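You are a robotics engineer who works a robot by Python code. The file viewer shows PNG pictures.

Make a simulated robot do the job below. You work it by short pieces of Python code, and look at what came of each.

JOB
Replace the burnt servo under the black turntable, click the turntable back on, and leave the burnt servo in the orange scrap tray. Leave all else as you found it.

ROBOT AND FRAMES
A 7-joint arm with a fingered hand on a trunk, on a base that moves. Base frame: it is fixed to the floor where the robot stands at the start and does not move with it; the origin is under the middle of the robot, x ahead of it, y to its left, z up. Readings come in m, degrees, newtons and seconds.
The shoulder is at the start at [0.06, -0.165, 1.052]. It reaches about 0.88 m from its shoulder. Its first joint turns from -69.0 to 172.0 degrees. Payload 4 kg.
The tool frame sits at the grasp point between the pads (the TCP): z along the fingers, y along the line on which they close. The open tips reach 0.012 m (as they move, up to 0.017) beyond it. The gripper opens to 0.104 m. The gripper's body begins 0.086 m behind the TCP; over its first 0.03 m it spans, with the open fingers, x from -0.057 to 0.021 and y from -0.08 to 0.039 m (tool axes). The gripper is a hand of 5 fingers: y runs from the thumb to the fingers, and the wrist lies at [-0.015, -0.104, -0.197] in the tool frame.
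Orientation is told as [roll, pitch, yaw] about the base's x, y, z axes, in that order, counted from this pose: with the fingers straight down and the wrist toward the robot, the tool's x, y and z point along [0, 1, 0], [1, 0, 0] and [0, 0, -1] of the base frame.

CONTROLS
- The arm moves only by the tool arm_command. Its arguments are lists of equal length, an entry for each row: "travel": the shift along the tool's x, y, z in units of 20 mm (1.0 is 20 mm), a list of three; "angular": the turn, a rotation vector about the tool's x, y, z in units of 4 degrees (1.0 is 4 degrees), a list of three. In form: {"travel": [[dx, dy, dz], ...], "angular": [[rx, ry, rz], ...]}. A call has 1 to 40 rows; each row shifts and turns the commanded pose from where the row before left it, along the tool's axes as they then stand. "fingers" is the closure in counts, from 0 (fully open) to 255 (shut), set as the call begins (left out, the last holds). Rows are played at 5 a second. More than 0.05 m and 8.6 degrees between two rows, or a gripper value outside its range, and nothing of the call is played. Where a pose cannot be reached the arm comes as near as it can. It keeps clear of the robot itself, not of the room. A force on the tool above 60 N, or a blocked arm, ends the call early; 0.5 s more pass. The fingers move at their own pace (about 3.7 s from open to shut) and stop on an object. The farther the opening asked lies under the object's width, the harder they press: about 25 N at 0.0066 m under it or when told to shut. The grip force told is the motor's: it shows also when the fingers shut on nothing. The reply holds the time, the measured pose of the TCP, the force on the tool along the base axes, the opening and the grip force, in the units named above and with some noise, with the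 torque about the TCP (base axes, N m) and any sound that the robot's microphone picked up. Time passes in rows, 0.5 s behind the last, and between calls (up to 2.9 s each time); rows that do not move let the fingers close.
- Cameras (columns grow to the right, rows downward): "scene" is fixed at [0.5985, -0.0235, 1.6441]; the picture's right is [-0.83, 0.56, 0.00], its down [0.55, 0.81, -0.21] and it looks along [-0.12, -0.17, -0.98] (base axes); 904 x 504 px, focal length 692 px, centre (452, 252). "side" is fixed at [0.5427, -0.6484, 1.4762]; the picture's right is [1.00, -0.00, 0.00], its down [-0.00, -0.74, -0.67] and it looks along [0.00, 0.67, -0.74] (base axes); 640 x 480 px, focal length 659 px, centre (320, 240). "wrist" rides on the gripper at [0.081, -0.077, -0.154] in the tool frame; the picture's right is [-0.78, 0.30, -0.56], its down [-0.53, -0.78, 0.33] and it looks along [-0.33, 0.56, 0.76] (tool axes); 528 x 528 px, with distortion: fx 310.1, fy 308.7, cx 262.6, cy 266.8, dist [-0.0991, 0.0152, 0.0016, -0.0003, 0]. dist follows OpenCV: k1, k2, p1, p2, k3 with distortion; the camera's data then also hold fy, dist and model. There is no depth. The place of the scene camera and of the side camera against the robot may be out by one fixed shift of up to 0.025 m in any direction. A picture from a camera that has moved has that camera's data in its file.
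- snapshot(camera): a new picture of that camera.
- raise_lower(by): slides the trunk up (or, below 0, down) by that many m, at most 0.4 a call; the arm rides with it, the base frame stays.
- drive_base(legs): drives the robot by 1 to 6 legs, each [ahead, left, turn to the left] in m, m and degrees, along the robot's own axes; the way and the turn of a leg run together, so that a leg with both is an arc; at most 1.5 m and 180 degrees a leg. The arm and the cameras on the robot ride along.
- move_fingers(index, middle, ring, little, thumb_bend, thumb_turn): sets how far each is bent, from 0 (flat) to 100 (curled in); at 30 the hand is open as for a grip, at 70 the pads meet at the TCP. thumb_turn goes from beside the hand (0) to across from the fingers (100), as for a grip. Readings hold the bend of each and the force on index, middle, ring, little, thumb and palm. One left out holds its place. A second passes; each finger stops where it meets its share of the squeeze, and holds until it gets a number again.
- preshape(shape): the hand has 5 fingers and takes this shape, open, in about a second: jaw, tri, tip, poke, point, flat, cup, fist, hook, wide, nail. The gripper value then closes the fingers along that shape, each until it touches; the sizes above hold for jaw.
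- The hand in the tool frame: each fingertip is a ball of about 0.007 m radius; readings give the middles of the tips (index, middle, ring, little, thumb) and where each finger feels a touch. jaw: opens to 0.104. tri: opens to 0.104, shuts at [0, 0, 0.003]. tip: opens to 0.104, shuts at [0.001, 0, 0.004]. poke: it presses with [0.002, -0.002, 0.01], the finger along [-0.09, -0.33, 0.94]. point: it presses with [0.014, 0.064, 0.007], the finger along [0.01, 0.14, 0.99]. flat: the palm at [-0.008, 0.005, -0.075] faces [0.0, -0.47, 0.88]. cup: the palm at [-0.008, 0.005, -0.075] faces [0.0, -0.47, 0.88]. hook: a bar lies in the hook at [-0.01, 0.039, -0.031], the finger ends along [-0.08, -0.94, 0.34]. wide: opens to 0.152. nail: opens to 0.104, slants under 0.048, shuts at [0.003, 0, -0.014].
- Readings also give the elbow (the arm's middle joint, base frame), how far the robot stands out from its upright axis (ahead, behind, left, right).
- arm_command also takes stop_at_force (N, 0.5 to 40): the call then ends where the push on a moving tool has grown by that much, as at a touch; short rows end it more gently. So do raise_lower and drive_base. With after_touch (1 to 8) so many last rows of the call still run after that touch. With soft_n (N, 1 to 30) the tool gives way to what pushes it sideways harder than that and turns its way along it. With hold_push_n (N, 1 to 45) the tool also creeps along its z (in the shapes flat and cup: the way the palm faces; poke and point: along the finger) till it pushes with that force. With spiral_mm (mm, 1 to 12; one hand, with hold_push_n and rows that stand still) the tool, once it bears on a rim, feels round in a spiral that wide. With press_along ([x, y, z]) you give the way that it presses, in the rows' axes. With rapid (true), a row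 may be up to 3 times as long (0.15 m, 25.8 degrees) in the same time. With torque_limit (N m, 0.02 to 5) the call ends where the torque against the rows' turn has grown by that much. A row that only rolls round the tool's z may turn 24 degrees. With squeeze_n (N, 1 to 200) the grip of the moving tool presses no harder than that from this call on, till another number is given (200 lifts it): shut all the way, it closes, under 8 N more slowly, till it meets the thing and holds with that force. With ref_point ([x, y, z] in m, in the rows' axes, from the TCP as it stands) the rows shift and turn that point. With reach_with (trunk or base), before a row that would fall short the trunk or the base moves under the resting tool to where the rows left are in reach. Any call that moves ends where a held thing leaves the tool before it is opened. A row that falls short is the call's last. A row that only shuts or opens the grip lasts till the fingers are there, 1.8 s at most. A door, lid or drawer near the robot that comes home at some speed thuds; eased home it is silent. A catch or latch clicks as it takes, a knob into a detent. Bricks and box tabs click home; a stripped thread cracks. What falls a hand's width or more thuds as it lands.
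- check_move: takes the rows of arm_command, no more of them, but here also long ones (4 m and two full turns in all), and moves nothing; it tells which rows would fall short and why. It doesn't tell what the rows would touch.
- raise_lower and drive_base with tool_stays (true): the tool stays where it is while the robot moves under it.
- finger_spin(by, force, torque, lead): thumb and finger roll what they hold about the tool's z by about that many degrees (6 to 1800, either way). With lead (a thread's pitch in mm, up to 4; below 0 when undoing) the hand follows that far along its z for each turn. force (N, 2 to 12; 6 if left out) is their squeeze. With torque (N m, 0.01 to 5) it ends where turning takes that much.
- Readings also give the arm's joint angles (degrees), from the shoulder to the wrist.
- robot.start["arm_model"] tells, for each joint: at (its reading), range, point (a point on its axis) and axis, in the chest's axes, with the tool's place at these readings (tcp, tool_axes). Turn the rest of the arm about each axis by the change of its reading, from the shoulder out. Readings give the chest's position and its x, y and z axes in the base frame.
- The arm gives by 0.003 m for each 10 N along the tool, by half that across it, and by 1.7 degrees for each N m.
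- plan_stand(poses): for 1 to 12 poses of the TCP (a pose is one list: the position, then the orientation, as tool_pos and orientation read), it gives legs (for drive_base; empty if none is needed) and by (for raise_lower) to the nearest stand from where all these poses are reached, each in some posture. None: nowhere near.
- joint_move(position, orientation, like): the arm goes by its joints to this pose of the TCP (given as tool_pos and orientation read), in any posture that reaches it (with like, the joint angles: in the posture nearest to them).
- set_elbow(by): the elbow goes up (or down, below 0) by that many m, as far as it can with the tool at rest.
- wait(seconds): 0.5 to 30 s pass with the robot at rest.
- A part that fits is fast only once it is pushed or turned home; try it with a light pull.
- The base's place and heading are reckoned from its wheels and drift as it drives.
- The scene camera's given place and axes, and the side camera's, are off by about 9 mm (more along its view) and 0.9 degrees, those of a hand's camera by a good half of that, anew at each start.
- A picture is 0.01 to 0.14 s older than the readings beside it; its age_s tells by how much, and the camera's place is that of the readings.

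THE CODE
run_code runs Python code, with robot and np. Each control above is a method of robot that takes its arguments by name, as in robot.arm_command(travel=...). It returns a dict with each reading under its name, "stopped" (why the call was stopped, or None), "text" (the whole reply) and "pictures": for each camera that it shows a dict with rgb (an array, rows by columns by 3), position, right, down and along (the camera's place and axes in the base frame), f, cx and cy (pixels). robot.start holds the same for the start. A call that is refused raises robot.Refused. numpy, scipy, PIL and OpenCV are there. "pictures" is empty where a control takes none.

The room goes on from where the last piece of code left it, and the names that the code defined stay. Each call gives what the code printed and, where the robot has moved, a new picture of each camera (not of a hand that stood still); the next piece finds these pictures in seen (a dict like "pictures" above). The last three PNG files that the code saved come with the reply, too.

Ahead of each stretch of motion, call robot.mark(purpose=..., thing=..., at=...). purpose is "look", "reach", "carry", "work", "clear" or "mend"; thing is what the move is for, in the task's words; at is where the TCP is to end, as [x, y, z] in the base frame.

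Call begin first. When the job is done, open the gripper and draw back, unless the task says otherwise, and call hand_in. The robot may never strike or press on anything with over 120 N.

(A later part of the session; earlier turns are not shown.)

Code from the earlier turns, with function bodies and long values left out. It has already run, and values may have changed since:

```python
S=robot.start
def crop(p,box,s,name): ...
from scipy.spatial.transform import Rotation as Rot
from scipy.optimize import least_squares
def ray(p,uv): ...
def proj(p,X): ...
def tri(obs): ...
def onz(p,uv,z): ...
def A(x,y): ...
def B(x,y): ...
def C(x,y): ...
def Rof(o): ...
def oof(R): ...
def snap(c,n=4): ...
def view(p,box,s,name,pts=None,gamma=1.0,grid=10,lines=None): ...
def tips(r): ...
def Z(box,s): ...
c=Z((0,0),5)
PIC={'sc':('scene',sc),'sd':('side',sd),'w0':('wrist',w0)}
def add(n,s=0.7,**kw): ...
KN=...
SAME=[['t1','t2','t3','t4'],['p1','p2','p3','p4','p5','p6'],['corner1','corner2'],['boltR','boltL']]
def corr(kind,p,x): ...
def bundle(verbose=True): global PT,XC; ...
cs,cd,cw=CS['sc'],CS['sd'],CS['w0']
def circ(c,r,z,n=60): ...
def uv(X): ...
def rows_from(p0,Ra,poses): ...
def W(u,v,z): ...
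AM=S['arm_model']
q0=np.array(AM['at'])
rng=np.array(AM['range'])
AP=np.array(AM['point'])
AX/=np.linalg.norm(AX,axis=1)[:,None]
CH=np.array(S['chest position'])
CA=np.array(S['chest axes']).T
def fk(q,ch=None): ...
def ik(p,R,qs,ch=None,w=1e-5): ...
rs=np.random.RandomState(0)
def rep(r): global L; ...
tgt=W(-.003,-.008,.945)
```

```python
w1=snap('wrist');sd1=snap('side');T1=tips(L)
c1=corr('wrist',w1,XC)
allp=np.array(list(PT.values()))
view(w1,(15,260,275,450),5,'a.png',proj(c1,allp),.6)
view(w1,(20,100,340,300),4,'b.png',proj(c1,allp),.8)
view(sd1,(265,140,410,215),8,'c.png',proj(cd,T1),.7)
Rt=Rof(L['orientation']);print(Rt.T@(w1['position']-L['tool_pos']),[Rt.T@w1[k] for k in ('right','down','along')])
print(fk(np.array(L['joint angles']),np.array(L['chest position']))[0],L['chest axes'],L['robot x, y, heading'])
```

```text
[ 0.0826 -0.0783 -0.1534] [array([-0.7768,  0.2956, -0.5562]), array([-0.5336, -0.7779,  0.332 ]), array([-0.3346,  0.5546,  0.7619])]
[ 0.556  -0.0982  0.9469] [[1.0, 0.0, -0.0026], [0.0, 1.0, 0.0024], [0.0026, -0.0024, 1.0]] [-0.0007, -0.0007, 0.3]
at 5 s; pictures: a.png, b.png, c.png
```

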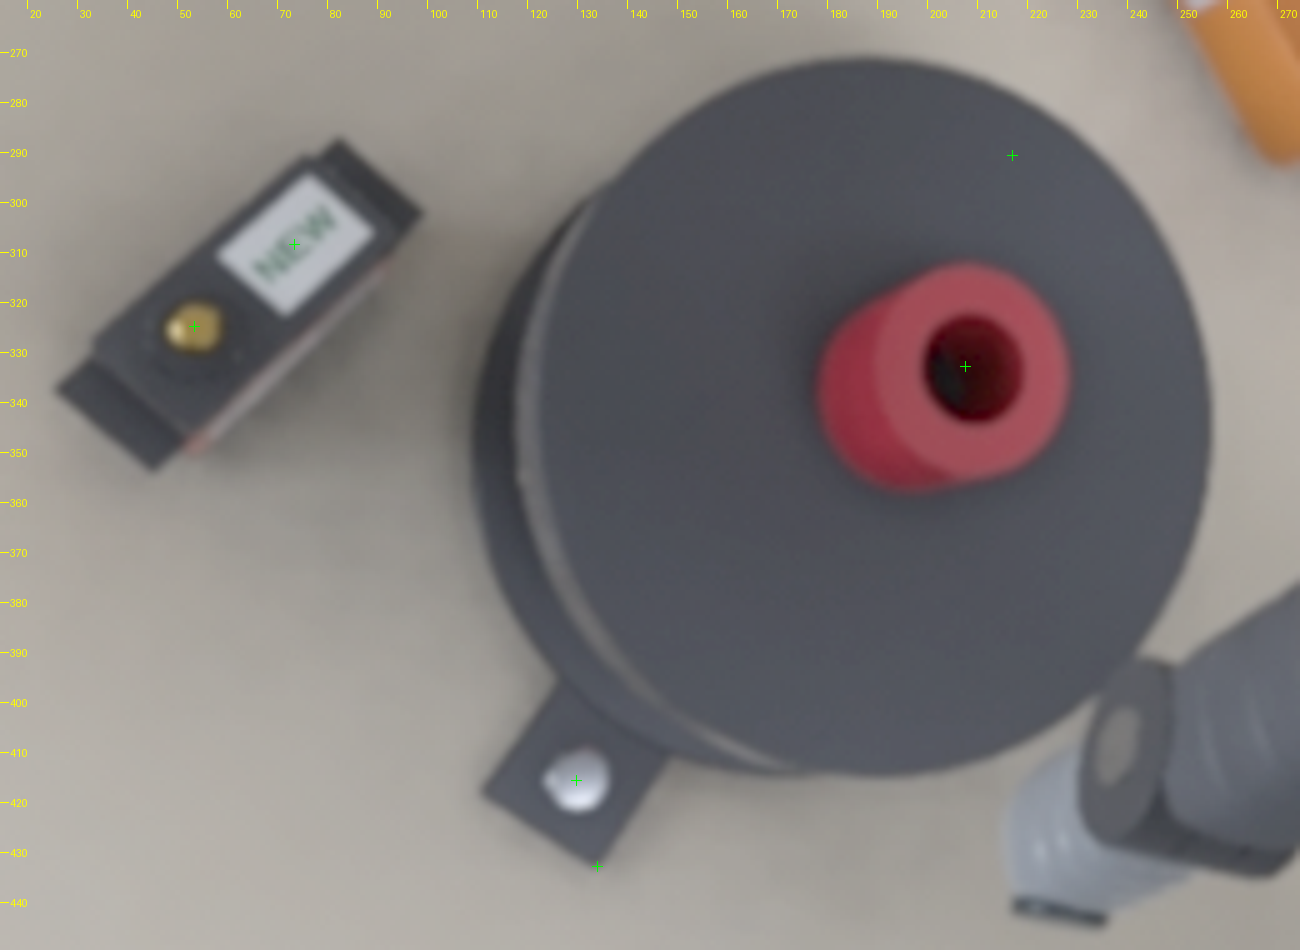

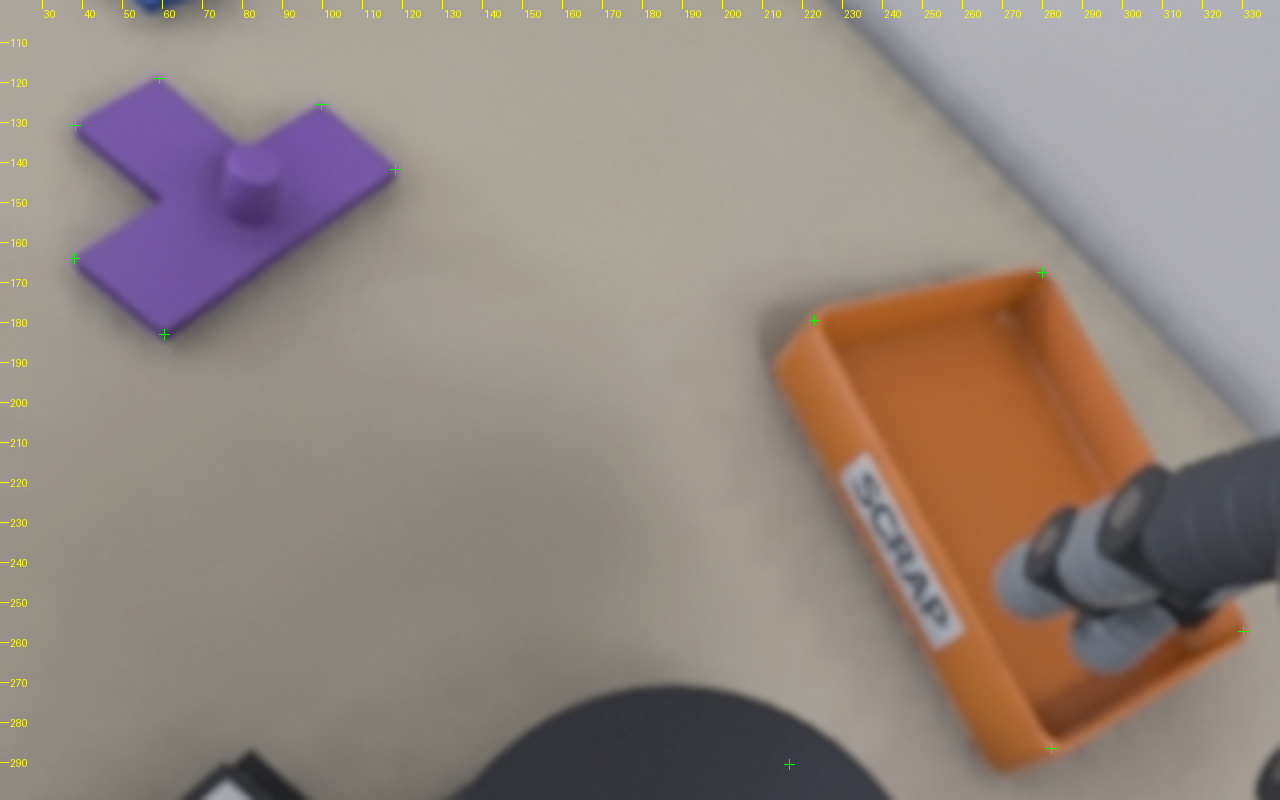

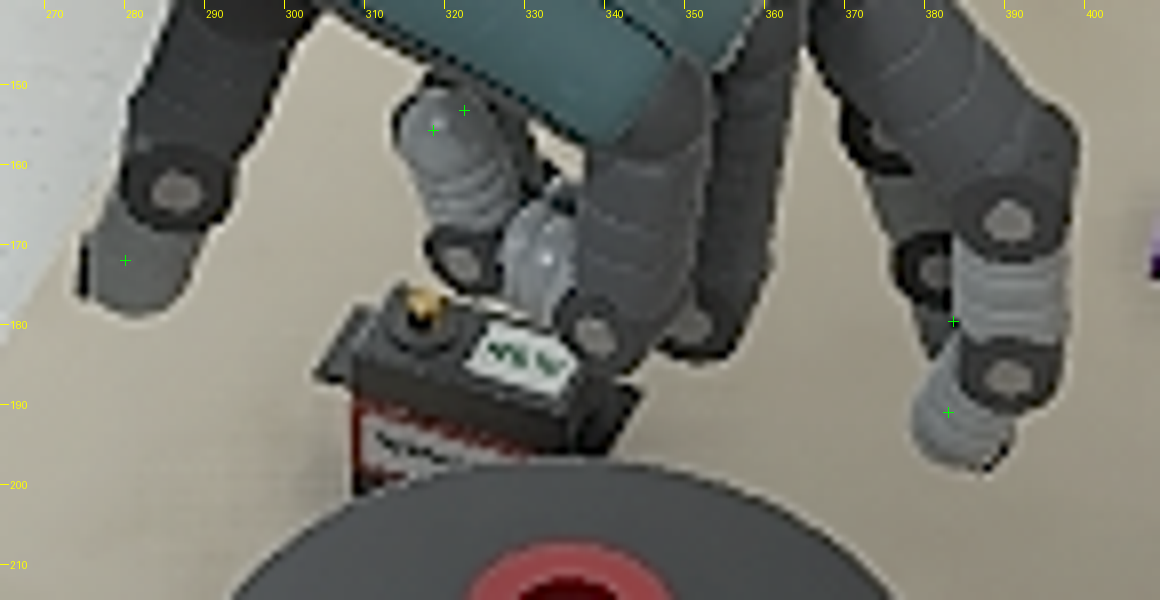

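```python
PIC['w1']=('wrist',w1)
a=Z((15,260),5);b=Z((20,100),4);s_=Z((360,260),6);d_=Z((265,165),8)
add('hub',.4,w1=a(973,369));add('boltR',.5,w1=a(577,780));add('tabR1',.6,w1=a(597,867));add('shaft',.5,w1=a(194,327));add('label',.4,w1=a(296,244))
for k,q in dict(p1=(163,332),p2=(398,169),p3=(73,260),p4=(322,102),p5=(75,124),p6=(159,75),t4=(812,317),t3=(1043,270),t1=(1050,750)).items(): add(k,1,w1=b(*q))
add('f1',.6,sc=s_(673,754),w1=a(425,213),w0=c(57,535));add('f2',.6,sc=s_(946,699),w1=a(153,474),sd=d_(314,172));add('f3',.6,sc=s_(966,792),w1=a(53,389),sd=d_(354,105));add('f4',.6,sc=s_(693,852),w1=a(339,135),sd=d_(644,186))
SAME.append(['f1','f2','f3','f4'])
KN+=[('sd',T1[4],(281.5,172.3),1.2),('sd',T1[1],(384.6,191.8),1.2)]
CS=bundle();cs,cd=CS['sc'],CS['sd'];H=PT['hub'].copy()
```

```text
cost 13.024777693439477 prior [-0.3 -0.2 -1.2  0.5 -0.1 -1.  -1.1  0.4  0.5  0.3  0.8  0.8 -1.2  0.  -0.6  0.  -0.4  1.1 -0.2 -0.9  0.2]
boltL [ 0.6288 -0.1213  0.8052] [1.1 1.2 1.5] [('sc', 0.1, 0.0), ('sd', 0.1, 0.1)]
boltR [ 0.4927 -0.0731  0.8051] [1.  1.1 1.5] [('sc', 0.3, 0.3), ('sd', -0.1, -0.1), ('w0', 0.3, -0.0), ('w1', 0.0, 0.0)]
corner1 [ 0.3673 -0.2299  0.798 ] [1.1 1.2 2.2] [('sc', -0.6, -0.1), ('sd', -0.3, -0.4), ('w0', -0.1, 0.1)]
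corner2 [ 0.8147 -0.387   0.7981] [2.4 2.  2.2] [('sc', -0.3, -0.1), ('w0', -0.7, 0.3)]
f1 [ 0.5688 -0.0169  0.8285] [1.1 1.2 1.6] [('sc', 0.0, 0.1), ('w1', 0.2, 0.2), ('w0', -0.1, -0.3)]
f2 [0.5197 0.0039 0.8286] [1.  1.3 1.6] [('sc', -0.1, -0.2), ('w1', -0.1, -0.1), ('sd', -0.1, -0.0)]
f3 [0.5267 0.0206 0.8286] [1.1 1.3 1.6] [('sc', 0.0, 0.0), ('w1', -0.0, 0.1), ('sd', 0.3, 0.0)]
f4 [0.5761 0.0001 0.8287] [1.1 1.3 1.6] [('sc', -0.1, -0.0), ('w1', -0.1, -0.0), ('sd', 0.0, 0.3)]
hub [ 0.561  -0.0971  0.874 ] [0.8 1.  1.2] [('sc', -0.1, -0.6), ('sd', -0.0, -0.2), ('w0', 0.3, -0.0), ('w1', -0.2, -0.1)]
label [ 0.5556 -0.0013  0.8369] [1.  1.2 1.8] [('sc', -0.0, -0.1), ('sd', 0.1, -0.0), ('w1', -0.0, 0.0)]
p1 [0.6698 0.0594 0.805 ] [1.5 1.7 2.1] [('sd', -0.4, -0.1), ('w0', -0.2, 0.0), ('sc', -0.3, 0.3), ('w1', 0.2, 0.1)]
p2 [0.7489 0.0345 0.805 ] [1.9 1.7 2.1] [('sd', -0.1, 0.4), ('w0', 0.1, -0.1), ('w1', -0.2, -0.2)]
p3 [0.6777 0.0844 0.805 ] [1.7 1.8 2.1] [('sd', -0.2, 0.2), ('w0', -0.3, 0.1), ('w1', 0.2, -0.3)]
p4 [0.7572 0.0596 0.805 ] [2.  1.8 2.1] [('sd', -0.1, 0.1), ('w0', 0.2, -0.2), ('w1', -0.1, 0.1)]
p5 [0.7132 0.1025 0.805 ] [1.8 1.9 2.1] [('sd', -0.0, -0.2), ('w0', 0.0, 0.1), ('w1', 0.0, 0.0)]
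p6 [0.7391 0.0948 0.805 ] [1.9 1.9 2.1] [('sd', 0.0, -0.0), ('w0', 0.0, -0.2), ('w1', 0.0, 0.2)]
shaft [0.5384 0.0061 0.8437] [1.  1.2 1.8] [('sc', 0.2, -0.0), ('sd', 0.3, 0.0), ('w1', 0.0, 0.0)]
t1 [ 0.6536 -0.1883  0.8287] [1.2 1.1 1.6] [('sc', 0.3, 0.6), ('sd', -0.7, 0.5), ('w0', 0.2, -0.1), ('w1', 0.4, -0.5)]
t2 [ 0.7282 -0.2601  0.8287] [1.5 1.3 1.6] [('sc', 0.6, 0.1), ('sd', 0.7, 0.1), ('w0', -0.0, 0.5)]
t3 [ 0.8288 -0.1569  0.8286] [1.8 1.4 1.7] [('sc', -0.3, -0.4), ('sd', 0.1, -0.9), ('w0', -0.1, 0.1), ('w1', -0.0, 0.3)]
t4 [ 0.7535 -0.0843  0.8287] [1.6 1.4 1.6] [('sc', -0.8, 0.4), ('sd', -0.4, -0.1), ('w0', -0.9, 0.0), ('w1', 0.5, 0.4)]
tabR1 [ 0.4803 -0.0814  0.8017] [1.  1.1 1.5] [('sc', 0.0, 0.0), ('sd', 0.1, -0.0), ('w0', -0.1, 0.1), ('w1', 0.1, -0.0)]
w0 [-0.3 -1. ]
w0 [ 0.6 -0.3]
w0 [0.5 0.5]
w0 [-0.2 -1.2]
sd [ 0.5 -0.4]
sd [0.5 2. ]
sc [0.5 0.7]
sd [-0.6  0. ]
sd [-0.7 -0.3]
at 5 s; pictures: none, as the robot has not moved
```

```python
from scipy.spatial.transform import Slerp
CMD=[tgt.copy(),Rof([0,0,-10])]
def path(p0,Ra,wps,v=.14,w=35,blend=.03,nmin=2):
    # wps: list of (pos, R or None); rounded corners, eased speed
    P=[np.array(p0,float)]+[np.array(q[0],float) for q in wps]
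    pts=[P[0]];idx=[0]
    for i in range(1,len(P)-1):
        d1=P[i]-P[i-1];d2=P[i+1]-P[i];l1=np.linalg.norm(d1);l2=np.linalg.norm(d2);b=min(blend,.5*l1,.5*l2)
        s=P[i]-d1/l1*b;e=P[i]+d2/l2*b
        for j,t in enumerate(np.linspace(0,1,11)):
            pts.append((1-t)**2*s+2*t*(1-t)*P[i]+t*t*e)
            if j==5: idx.append(len(pts)-1)
    pts.append(P[-1]);idx.append(len(pts)-1);pts=np.array(pts)
    sl=np.r_[0,np.cumsum(np.linalg.norm(np.diff(pts,axis=0),axis=1)+1e-9)]
    ks=[0]+[sl[idx[i+1]] for i,q in enumerate(wps) if q[1] is not None];Rs=[Ra]+[q[1] for q in wps if q[1] is not None]
    if wps[-1][1] is None: ks.append(sl[-1]);Rs.append(Rs[-1])
    sp=Slerp(ks,Rot.from_matrix(np.array(Rs)))
    ss=np.linspace(0,sl[-1],400);rr=sp(ss);da=np.degrees((rr[:-1].inv()*rr[1:]).magnitude())
    tt=np.r_[0,np.cumsum(np.hypot(np.diff(ss)/v,da/w))]
    n=max(nmin,int(np.ceil(tt[-1]*5+2)))
    sp_=np.minimum(1,np.minimum(np.arange(n)+.7,np.arange(n)[::-1]+.7)/2.2);u=np.cumsum(sp_)/sp_.sum()
    s=np.clip(np.interp(u*tt[-1],tt,ss),0,sl[-1])
    return [(np.array([np.interp(x,sl,pts[:,k]) for k in range(3)]),sp(x).as_matrix()) for x in s]
def go(wps,v=.14,w=35,blend=.03,hold=0,check=False,nmin=2,**kw):
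    ps=path(CMD[0],CMD[1],wps,v,w,blend,nmin);ps+=[ps[-1]]*hold
    tr,an=rows_from(CMD[0],CMD[1],ps)
    if check: print(len(tr),robot.check_move(travel=tr,angular=an)['text']);return
    r=rep(robot.arm_command(travel=tr,angular=an,**kw))
    CMD[0],CMD[1]=ps[-1]
    print('   rows',len(tr),'err mm',np.round((np.array(r['tool_pos'])-CMD[0])*1000,1))
    if r['stopped'] or any(k in kw for k in('hold_push_n','soft_n')): sync()
    return r
def sync(): CMD[0]=np.array(L['tool_pos']);CMD[1]=Rof(L['orientation'])
def still(n,**kw): return rep(robot.arm_command(travel=[[0,0,0]]*n,angular=[[0,0,0]]*n,**kw))
RH=Rof([0,0,-10])
G1=np.array([H[0],H[1],.870])
robot.mark(purpose='reach',thing='black turntable (red hub)',at=G1.tolist())
go([(G1+[0,0,.03],RH),(G1,RH)],v=.06,fingers=125,hold=2)
```

```text
t: 7.7 | tool_pos: [0.561, -0.0967, 0.8705] | orientation: [0.1, -0.2, -9.8] | ft_force: [0.7, 1.2, -0.7] | mean force: [0.17, -0.12, -0.06] | torque: [0.02, -0.01, -0.01] | gripper_width: 0.0522 | finger_force: 0.0 | shape: tri | bend: [50.0, 50.0, 95.0, 96.0, 50.0, 100.0] | finger forces: [0.0, 0.1, 0.0, 0.1, 0.1, 0.0] | fingertips: [[0.0086, 0.0332, 0.004], [-0.0083, 0.034, 0.0037], [-0.0249, -0.0067, -0.0556], [-0.0359, -0.0088, -0.0614], [0.0001, -0.0347, 0.0024]] | q [95.2, 43.3, -93.1, 112.7, 56.8, -82.7, 82.0] | chest [0.0034, -0.0017, 1.0503] | stopped None
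   >> ['mean force: [0.17, -0.12, -0.06]', "joints allow a turn about the tool's z of: [130.0, -220.0]"]
   rows 11 err mm [0.  0.4 0.5]
at 8 s; pictures: scene, wrist, side
```

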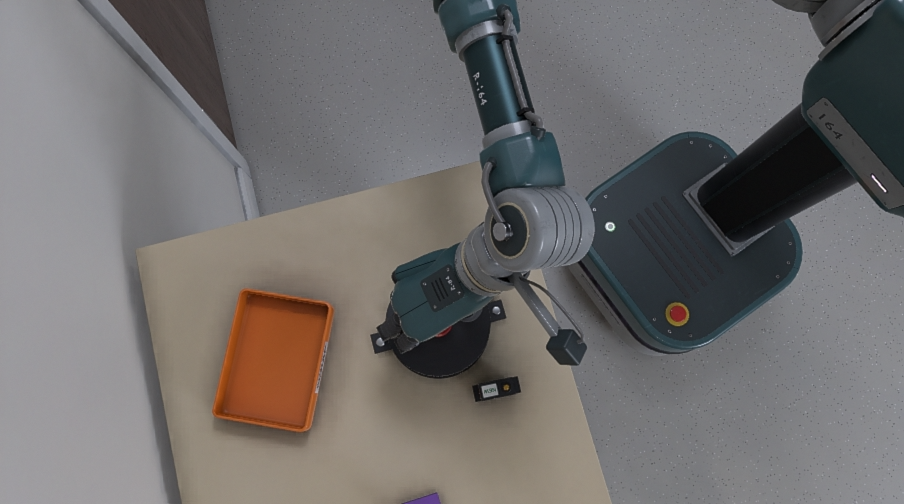

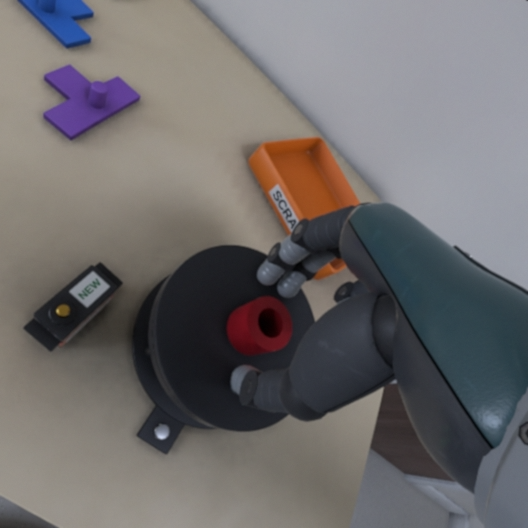

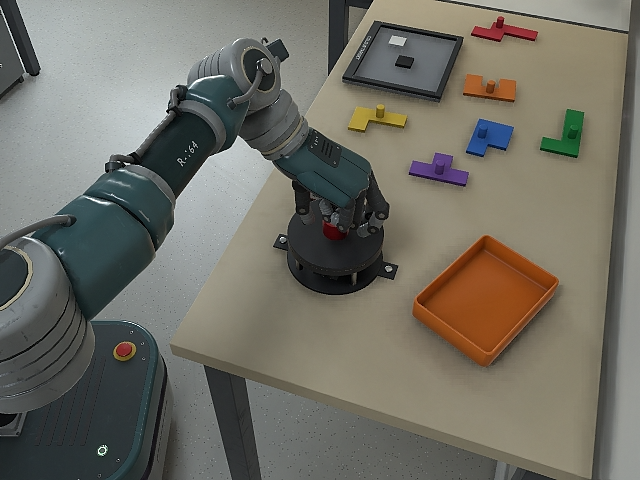

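```python
w2=snap('wrist');c2=corr('wrist',w2,XC);T2=tips(L)
model=[circ(H,.0165,.874),circ(H,.0085,.874),circ(H,.0165,.850),circ(H,.06,.850)]
view(w2,(120,230,340,460),5,'a.png',proj(c2,np.r_[np.array(list(PT.values())),T2]),.6,lines=[proj(c2,m) for m in model])
view(w2,(15,250,135,360),8,'b.png',proj(c2,np.array(list(PT.values()))),.5)
```

```text
at 8 s; pictures: a.png, b.png
```

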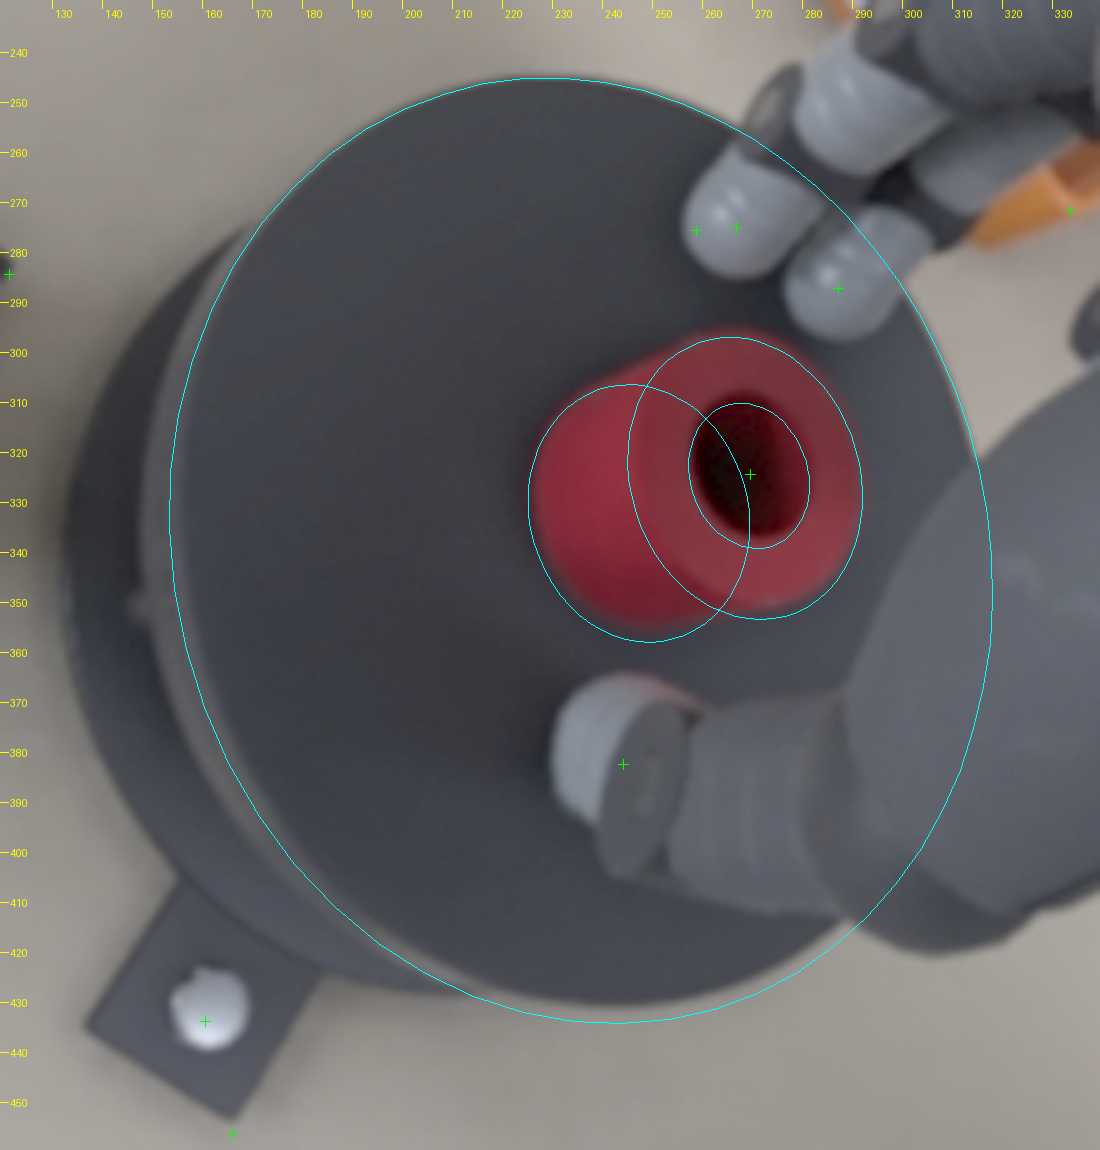

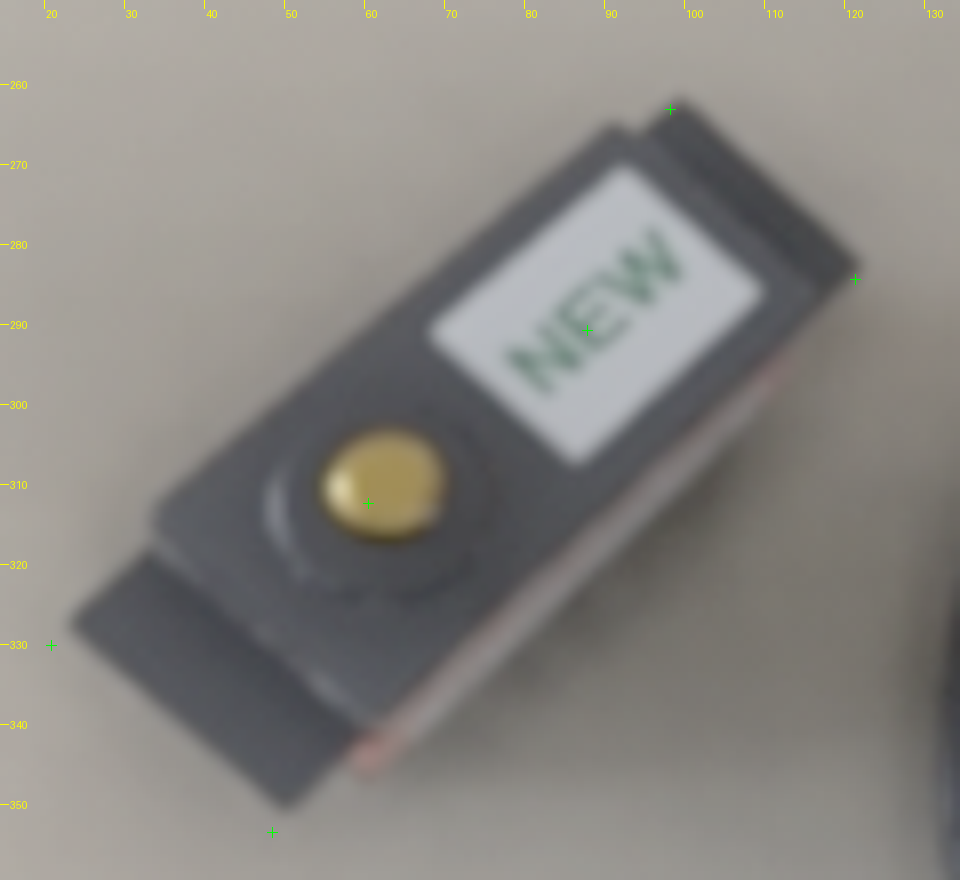

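```python
Rt=Rof(L['orientation']);print(Rt.T@(w2['position']-L['tool_pos']),[Rt.T@w2[k] for k in ('right','down','along')])
print([robot.snapshot(camera='wrist')['pictures']['wrist']['position'] for i in range(3)],seen['wrist']['position'])
PIC['w2']=('wrist',w2)
a=Z((120,230),5);b=Z((15,250),8)
add('hub',.4,w2=a(752,464));add('boltR',.5,w2=a(211,1008));add('tabR1',.6,w2=a(234,1122));add('shaft',.6,w2=b(388,484));add('label',.4,w2=b(598,312))
for k,q in dict(f1=(863,265),f2=(287,813),f3=(65,624),f4=(681,95)).items(): add(k,.6,w2=b(*q))
KN+=[('w2',T2[0],a(737,224),1.5),('w2',T2[1],a(839,287),1.5)]
CS=bundle();cs,cd=CS['sc'],CS['sd'];H=PT['hub'].copy()
print(Rt.T@(H-L['tool_pos']))
```

```text
[ 0.081  -0.0768 -0.1523] [array([-0.777 ,  0.2945, -0.5562]), array([-0.5325, -0.7789,  0.3316]), array([-0.3356,  0.5539,  0.762 ])]
[array([ 0.4985, -0.004 ,  1.0227]), array([ 0.4985, -0.004 ,  1.0227]), array([ 0.4985, -0.004 ,  1.0227])] [ 0.4985 -0.004   1.0227]
cost 15.621589945997986 prior [-0.3 -0.2 -1.1  0.5 -0.1 -1.1 -1.2  0.2  0.6  0.3  0.9  0.7 -1.2  0.3 -0.6 -0.1 -0.4  1.  -0.2 -0.6  0.4]
boltL [ 0.6296 -0.1213  0.8051] [1.  1.  1.2] [('sc', 0.1, 0.0), ('sd', 0.1, 0.1)]
boltR [ 0.4935 -0.073   0.8051] [0.8 0.8 1.2] [('sc', 0.3, 0.3), ('sd', -0.0, -0.1), ('w0', 0.4, -0.1), ('w1', 0.1, -0.0), ('w2', -0.1, 0.2)]
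corner1 [ 0.3676 -0.2297  0.7979] [1.  1.1 2. ] [('sc', -0.5, -0.1), ('sd', -0.3, -0.5), ('w0', 0.0, -0.0)]
corner2 [ 0.8156 -0.3879  0.798 ] [2.2 1.9 2. ] [('sc', -0.4, -0.0), ('w0', -0.9, 0.5)]
f1 [ 0.5696 -0.0168  0.8285] [0.8 0.8 1.3] [('sc', 0.0, 0.1), ('w1', 0.1, 0.2), ('w0', -0.1, -0.2), ('w2', 0.1, -0.0)]
f2 [0.5204 0.004  0.8286] [0.8 0.8 1.4] [('sc', -0.1, -0.3), ('w1', -0.0, -0.1), ('sd', -0.1, -0.0), ('w2', -0.1, -0.1)]
f3 [0.5276 0.0208 0.8286] [0.8 0.9 1.4] [('sc', 0.0, 0.1), ('w1', -0.1, 0.1), ('sd', 0.3, -0.0), ('w2', 0.1, 0.1)]
f4 [0.5769 0.0002 0.8286] [0.9 0.8 1.4] [('sc', -0.1, -0.0), ('w1', -0.1, 0.0), ('sd', 0.0, 0.3), ('w2', -0.0, -0.0)]
hub [ 0.5616 -0.097   0.8739] [0.7 0.7 1. ] [('sc', -0.0, -0.6), ('sd', 0.0, -0.2), ('w0', 0.3, 0.0), ('w1', -0.3, -0.1), ('w2', 0.1, 0.0)]
label [ 0.5564 -0.0012  0.8369] [0.8 0.8 1.5] [('sc', 0.0, -0.0), ('sd', 0.1, -0.1), ('w1', -0.0, -0.1), ('w2', 0.0, 0.1)]
p1 [0.6708 0.0594 0.8052] [1.3 1.2 1.8] [('sd', -0.4, -0.1), ('w0', -0.2, -0.0), ('sc', -0.3, 0.2), ('w1', 0.2, 0.1)]
p2 [0.75   0.0344 0.8053] [1.7 1.3 1.8] [('sd', -0.1, 0.5), ('w0', 0.1, -0.1), ('w1', -0.2, -0.1)]
p3 [0.6788 0.0844 0.8053] [1.5 1.3 1.8] [('sd', -0.3, 0.2), ('w0', -0.2, 0.1), ('w1', 0.2, -0.3)]
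p4 [0.7584 0.0595 0.8053] [1.7 1.4 1.8] [('sd', -0.0, 0.1), ('w0', 0.2, -0.2), ('w1', -0.1, 0.1)]
p5 [0.7143 0.1025 0.8053] [1.6 1.4 1.8] [('sd', -0.0, -0.2), ('w0', 0.0, 0.0), ('w1', 0.0, 0.0)]
p6 [0.7403 0.0947 0.8052] [1.7 1.4 1.8] [('sd', 0.1, -0.0), ('w0', 0.0, -0.2), ('w1', 0.0, 0.2)]
shaft [0.5392 0.006  0.8439] [0.8 0.8 1.6] [('sc', 0.1, -0.1), ('sd', 0.3, -0.0), ('w1', 0.4, 0.0), ('w2', -0.4, -0.0)]
t1 [ 0.6542 -0.1885  0.8291] [1.  1.  1.3] [('sc', 0.3, 0.5), ('sd', -0.7, 0.4), ('w0', 0.2, -0.1), ('w1', 0.4, -0.4)]
t2 [ 0.7288 -0.2605  0.8291] [1.3 1.2 1.4] [('sc', 0.6, 0.1), ('sd', 0.7, 0.0), ('w0', -0.1, 0.5)]
t3 [ 0.8298 -0.1573  0.829 ] [1.5 1.2 1.4] [('sc', -0.4, -0.4), ('sd', 0.2, -0.9), ('w0', -0.1, 0.1), ('w1', -0.2, 0.4)]
t4 [ 0.7544 -0.0846  0.8291] [1.3 1.1 1.3] [('sc', -0.8, 0.4), ('sd', -0.4, -0.2), ('w0', -0.9, 0.0), ('w1', 0.4, 0.5)]
tabR1 [ 0.4809 -0.0812  0.8014] [0.8 0.8 1.2] [('sc', 0.1, 0.1), ('sd', 0.1, 0.0), ('w0', -0.2, 0.1), ('w1', -0.1, 0.0), ('w2', 0.2, -0.1)]
w0 [-0.5 -0.9]
w0 [ 0.4 -0.3]
w0 [0.3 0.4]
w0 [ 0.2 -1.4]
sd [ 0.6 -0.4]
sd [0.5 1.9]
sc [0.6 0.7]
sd [-1.   0.1]
sd [-1.1 -0.2]
w2 [ 0.2 -0. ]
w2 [-0.  -0.6]
[-0.0002  0.0006 -0.0034]
at 8 s; pictures: none, as the robot has not moved
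```

```python
G1=np.array([.5614,-.0972,.8645])
robot.mark(purpose='reach',thing='black turntable (red hub)',at=G1.tolist())
go([(G1,RH)],v=.06,fingers=255,hold=6)
Lg1=L
```

```text
t: 10.0 | tool_pos: [0.5626, -0.0971, 0.864] | orientation: [0.1, -0.2, -9.8] | ft_force: [-0.9, 1.3, 0.1] | mean force: [-0.28, 0.28, -0.08] | torque: [0.01, -0.02, 0.05] | gripper_width: 0.02 | finger_force: 24.5 | shape: tri | bend: [62.0, 63.0, 100.0, 100.0, 59.0, 100.0] | finger forces: [10.9, 10.3, 0.0, 0.0, 23.7, 0.0] | fingertips: [[0.0095, 0.0173, 0.0034], [-0.0099, 0.0171, 0.0041], [-0.0251, -0.0074, -0.0629], [-0.0362, -0.0083, -0.0678], [-0.0005, -0.021, 0.0026]] | touch: [[0.0065, 0.0131, 0.0035], [-0.0081, 0.0132, 0.0036], -, -, [0.0006, -0.0158, 0.0024]] | q [94.5, 43.2, -93.3, 112.7, 56.1, -82.3, 82.2] | chest [0.0033, -0.0016, 1.0503] | stopped None
   >> ['mean force: [-0.28, 0.28, -0.08]', 'touch: [[0.0065, 0.0131, 0.0035], [-0.0081, 0.0132, 0.0036], -, -, [0.0006, -0.0158, 0.0024]]', "joints allow a turn about the tool's z of: [110.0, -220.0]"]
   rows 9 err mm [ 1.2  0.1 -0.5]
at 10 s; pictures: scene, wrist, side
```

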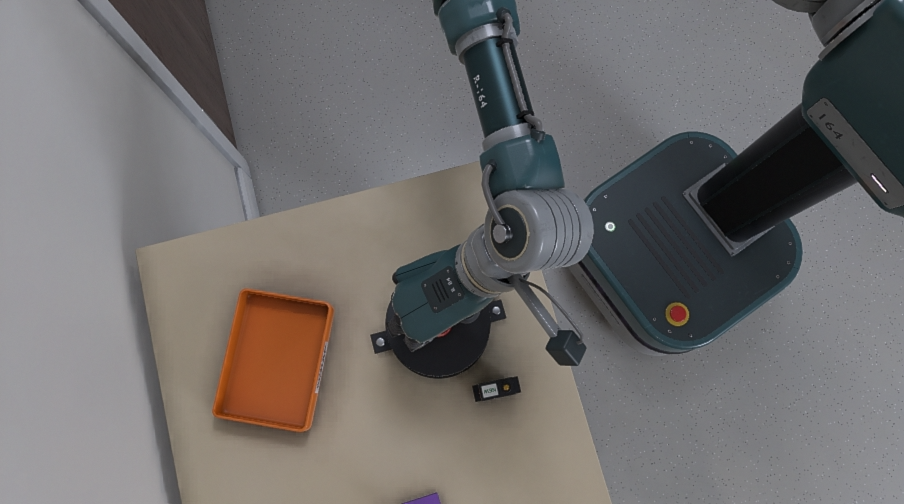

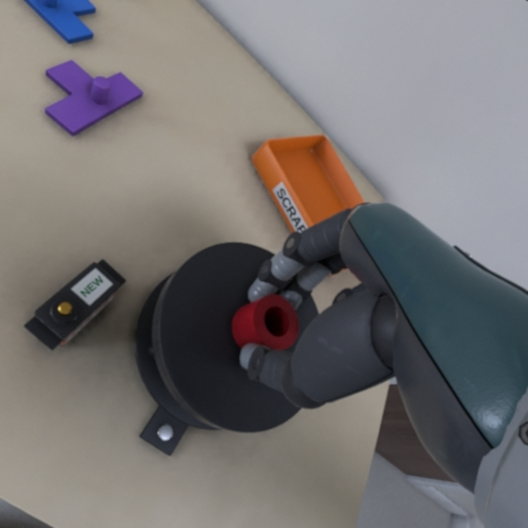

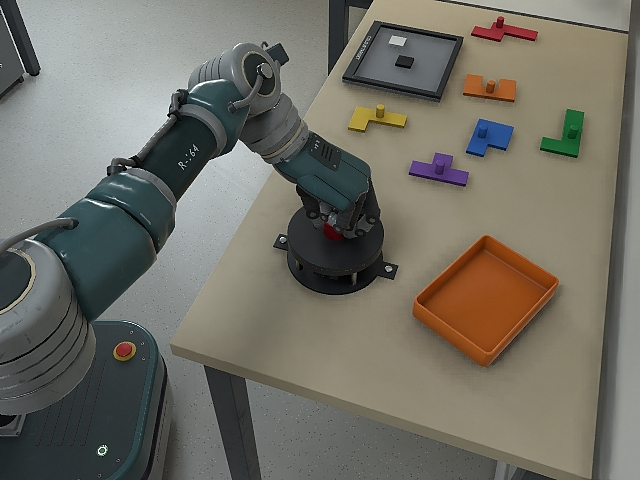

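```python
wg1=snap('wrist');sg1=snap('side');cg1=snap('scene')
robot.mark(purpose='work',thing='black turntable',at=(G1+[0,0,.035]).tolist())
go([(G1+[0,0,.035],RH)],v=.025,stop_at_force=30,hold=2)
```

```text
t: 12.6 | tool_pos: [0.562, -0.0962, 0.9007] | orientation: [0.1, -0.2, -9.9] | ft_force: [-0.4, 0.1, -1.5] | mean force: [0.11, -0.46, -1.03] | torque: [0.0, -0.01, 0.0] | gripper_width: 0.0202 | finger_force: 25.2 | shape: tri | bend: [62.0, 63.0, 100.0, 100.0, 59.0, 100.0] | finger forces: [14.3, 12.8, 0.1, 0.0, 24.2, 0.1] | fingertips: [[0.008, 0.0175, 0.0041], [-0.0099, 0.0171, 0.0041], [-0.0252, -0.0047, -0.0647], [-0.0369, -0.0067, -0.0701], [0.0006, -0.021, 0.0027]] | touch: [[0.004, 0.0141, 0.0043], [-0.0081, 0.0138, 0.0036], -, -, [0.0007, -0.0156, 0.003]] | q [97.5, 42.9, -90.5, 111.8, 60.2, -85.2, 79.8] | chest [0.0036, -0.0017, 1.0503] | stopped None
   >> ['mean force: [0.11, -0.46, -1.03]', 'touch: [[0.004, 0.0141, 0.0043], [-0.0081, 0.0138, 0.0036], -, -, [0.0007, -0.0156, 0.003]]', "joints allow a turn about the tool's z of: [130.0, -220.0]", 'heard: pop']
   rows 12 err mm [0.6 1.  1.2]
at 13 s; pictures: scene, wrist, side
```

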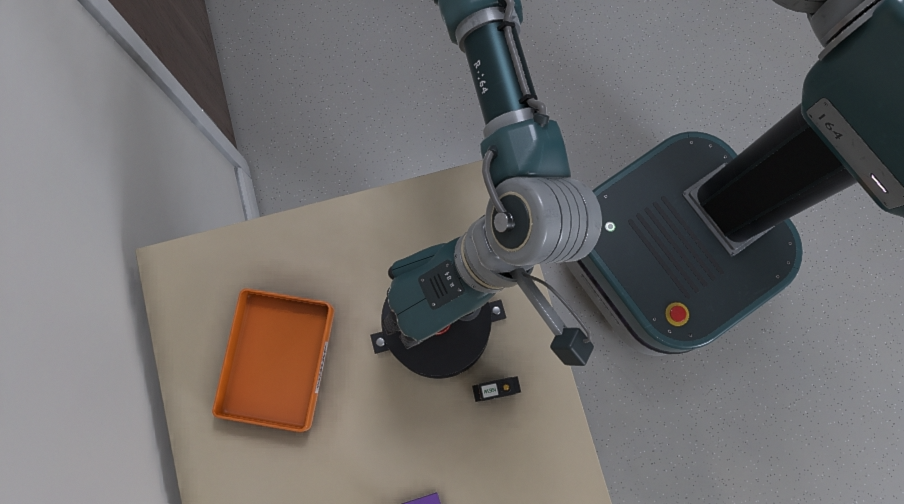

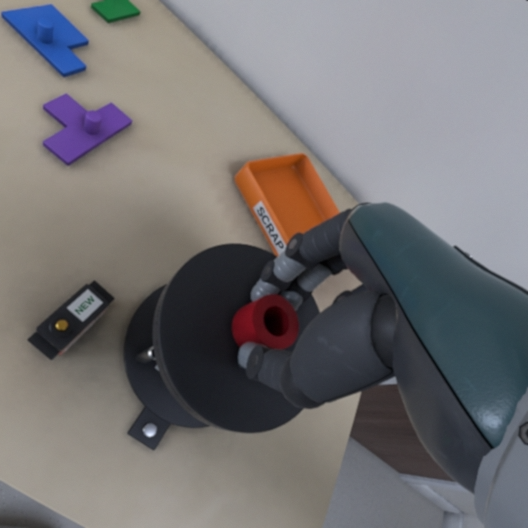

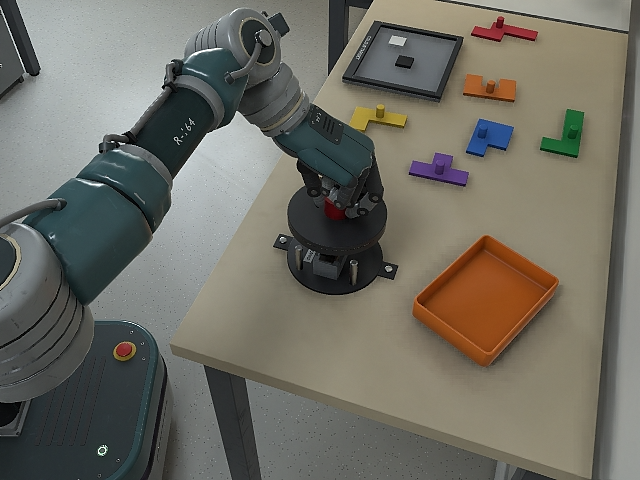

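```python
def cam(k,n=4): return corr(k,snap(k,n),XC)
s3=cam('side');w3=cam('wrist')
pk={'A':W(.09,.108,.8),'B':W(.0,-.132,.8)}
view(s3,(265,165,405,305),7,'a.png',None,.45)
view(w3,(110,230,340,460),4,'b.png',None,.45)
view(cs,(130,130,620,504),2.4,'c.png',None,.9,grid=50,lines=[proj(cs,circ(p,.06,.8)) for p in pk.values()])
for k,p in pk.items():
    for y in (-10,10): go([(p+[0,0,.105],Rof([0,0,y])),(p+[0,0,.025],None)],check=True)
```

```text
10 every row is in reach
fingertips at the last pose, as now bent (base frame): [[0.701, -0.021, 0.821], [0.698, -0.038, 0.821], [0.674, -0.049, 0.89], [0.67, -0.061, 0.895], [0.662, -0.021, 0.822]]
11 every row is in reach
fingertips at the last pose, as now bent (base frame): [[0.698, -0.014, 0.821], [0.701, -0.032, 0.821], [0.683, -0.05, 0.89], [0.683, -0.063, 0.895], [0.662, -0.028, 0.822]]
10 every row is in reach
fingertips at the last pose, as now bent (base frame): [[0.536, -0.217, 0.821], [0.533, -0.234, 0.821], [0.509, -0.245, 0.89], [0.505, -0.257, 0.895], [0.497, -0.217, 0.822]]
10 every row is in reach
fingertips at the last pose, as now bent (base frame): [[0.533, -0.211, 0.821], [0.536, -0.228, 0.821], [0.518, -0.247, 0.89], [0.518, -0.259, 0.895], [0.497, -0.224, 0.822]]
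at 13 s; pictures: scene, wrist, side, a.png, b.png, c.png
```

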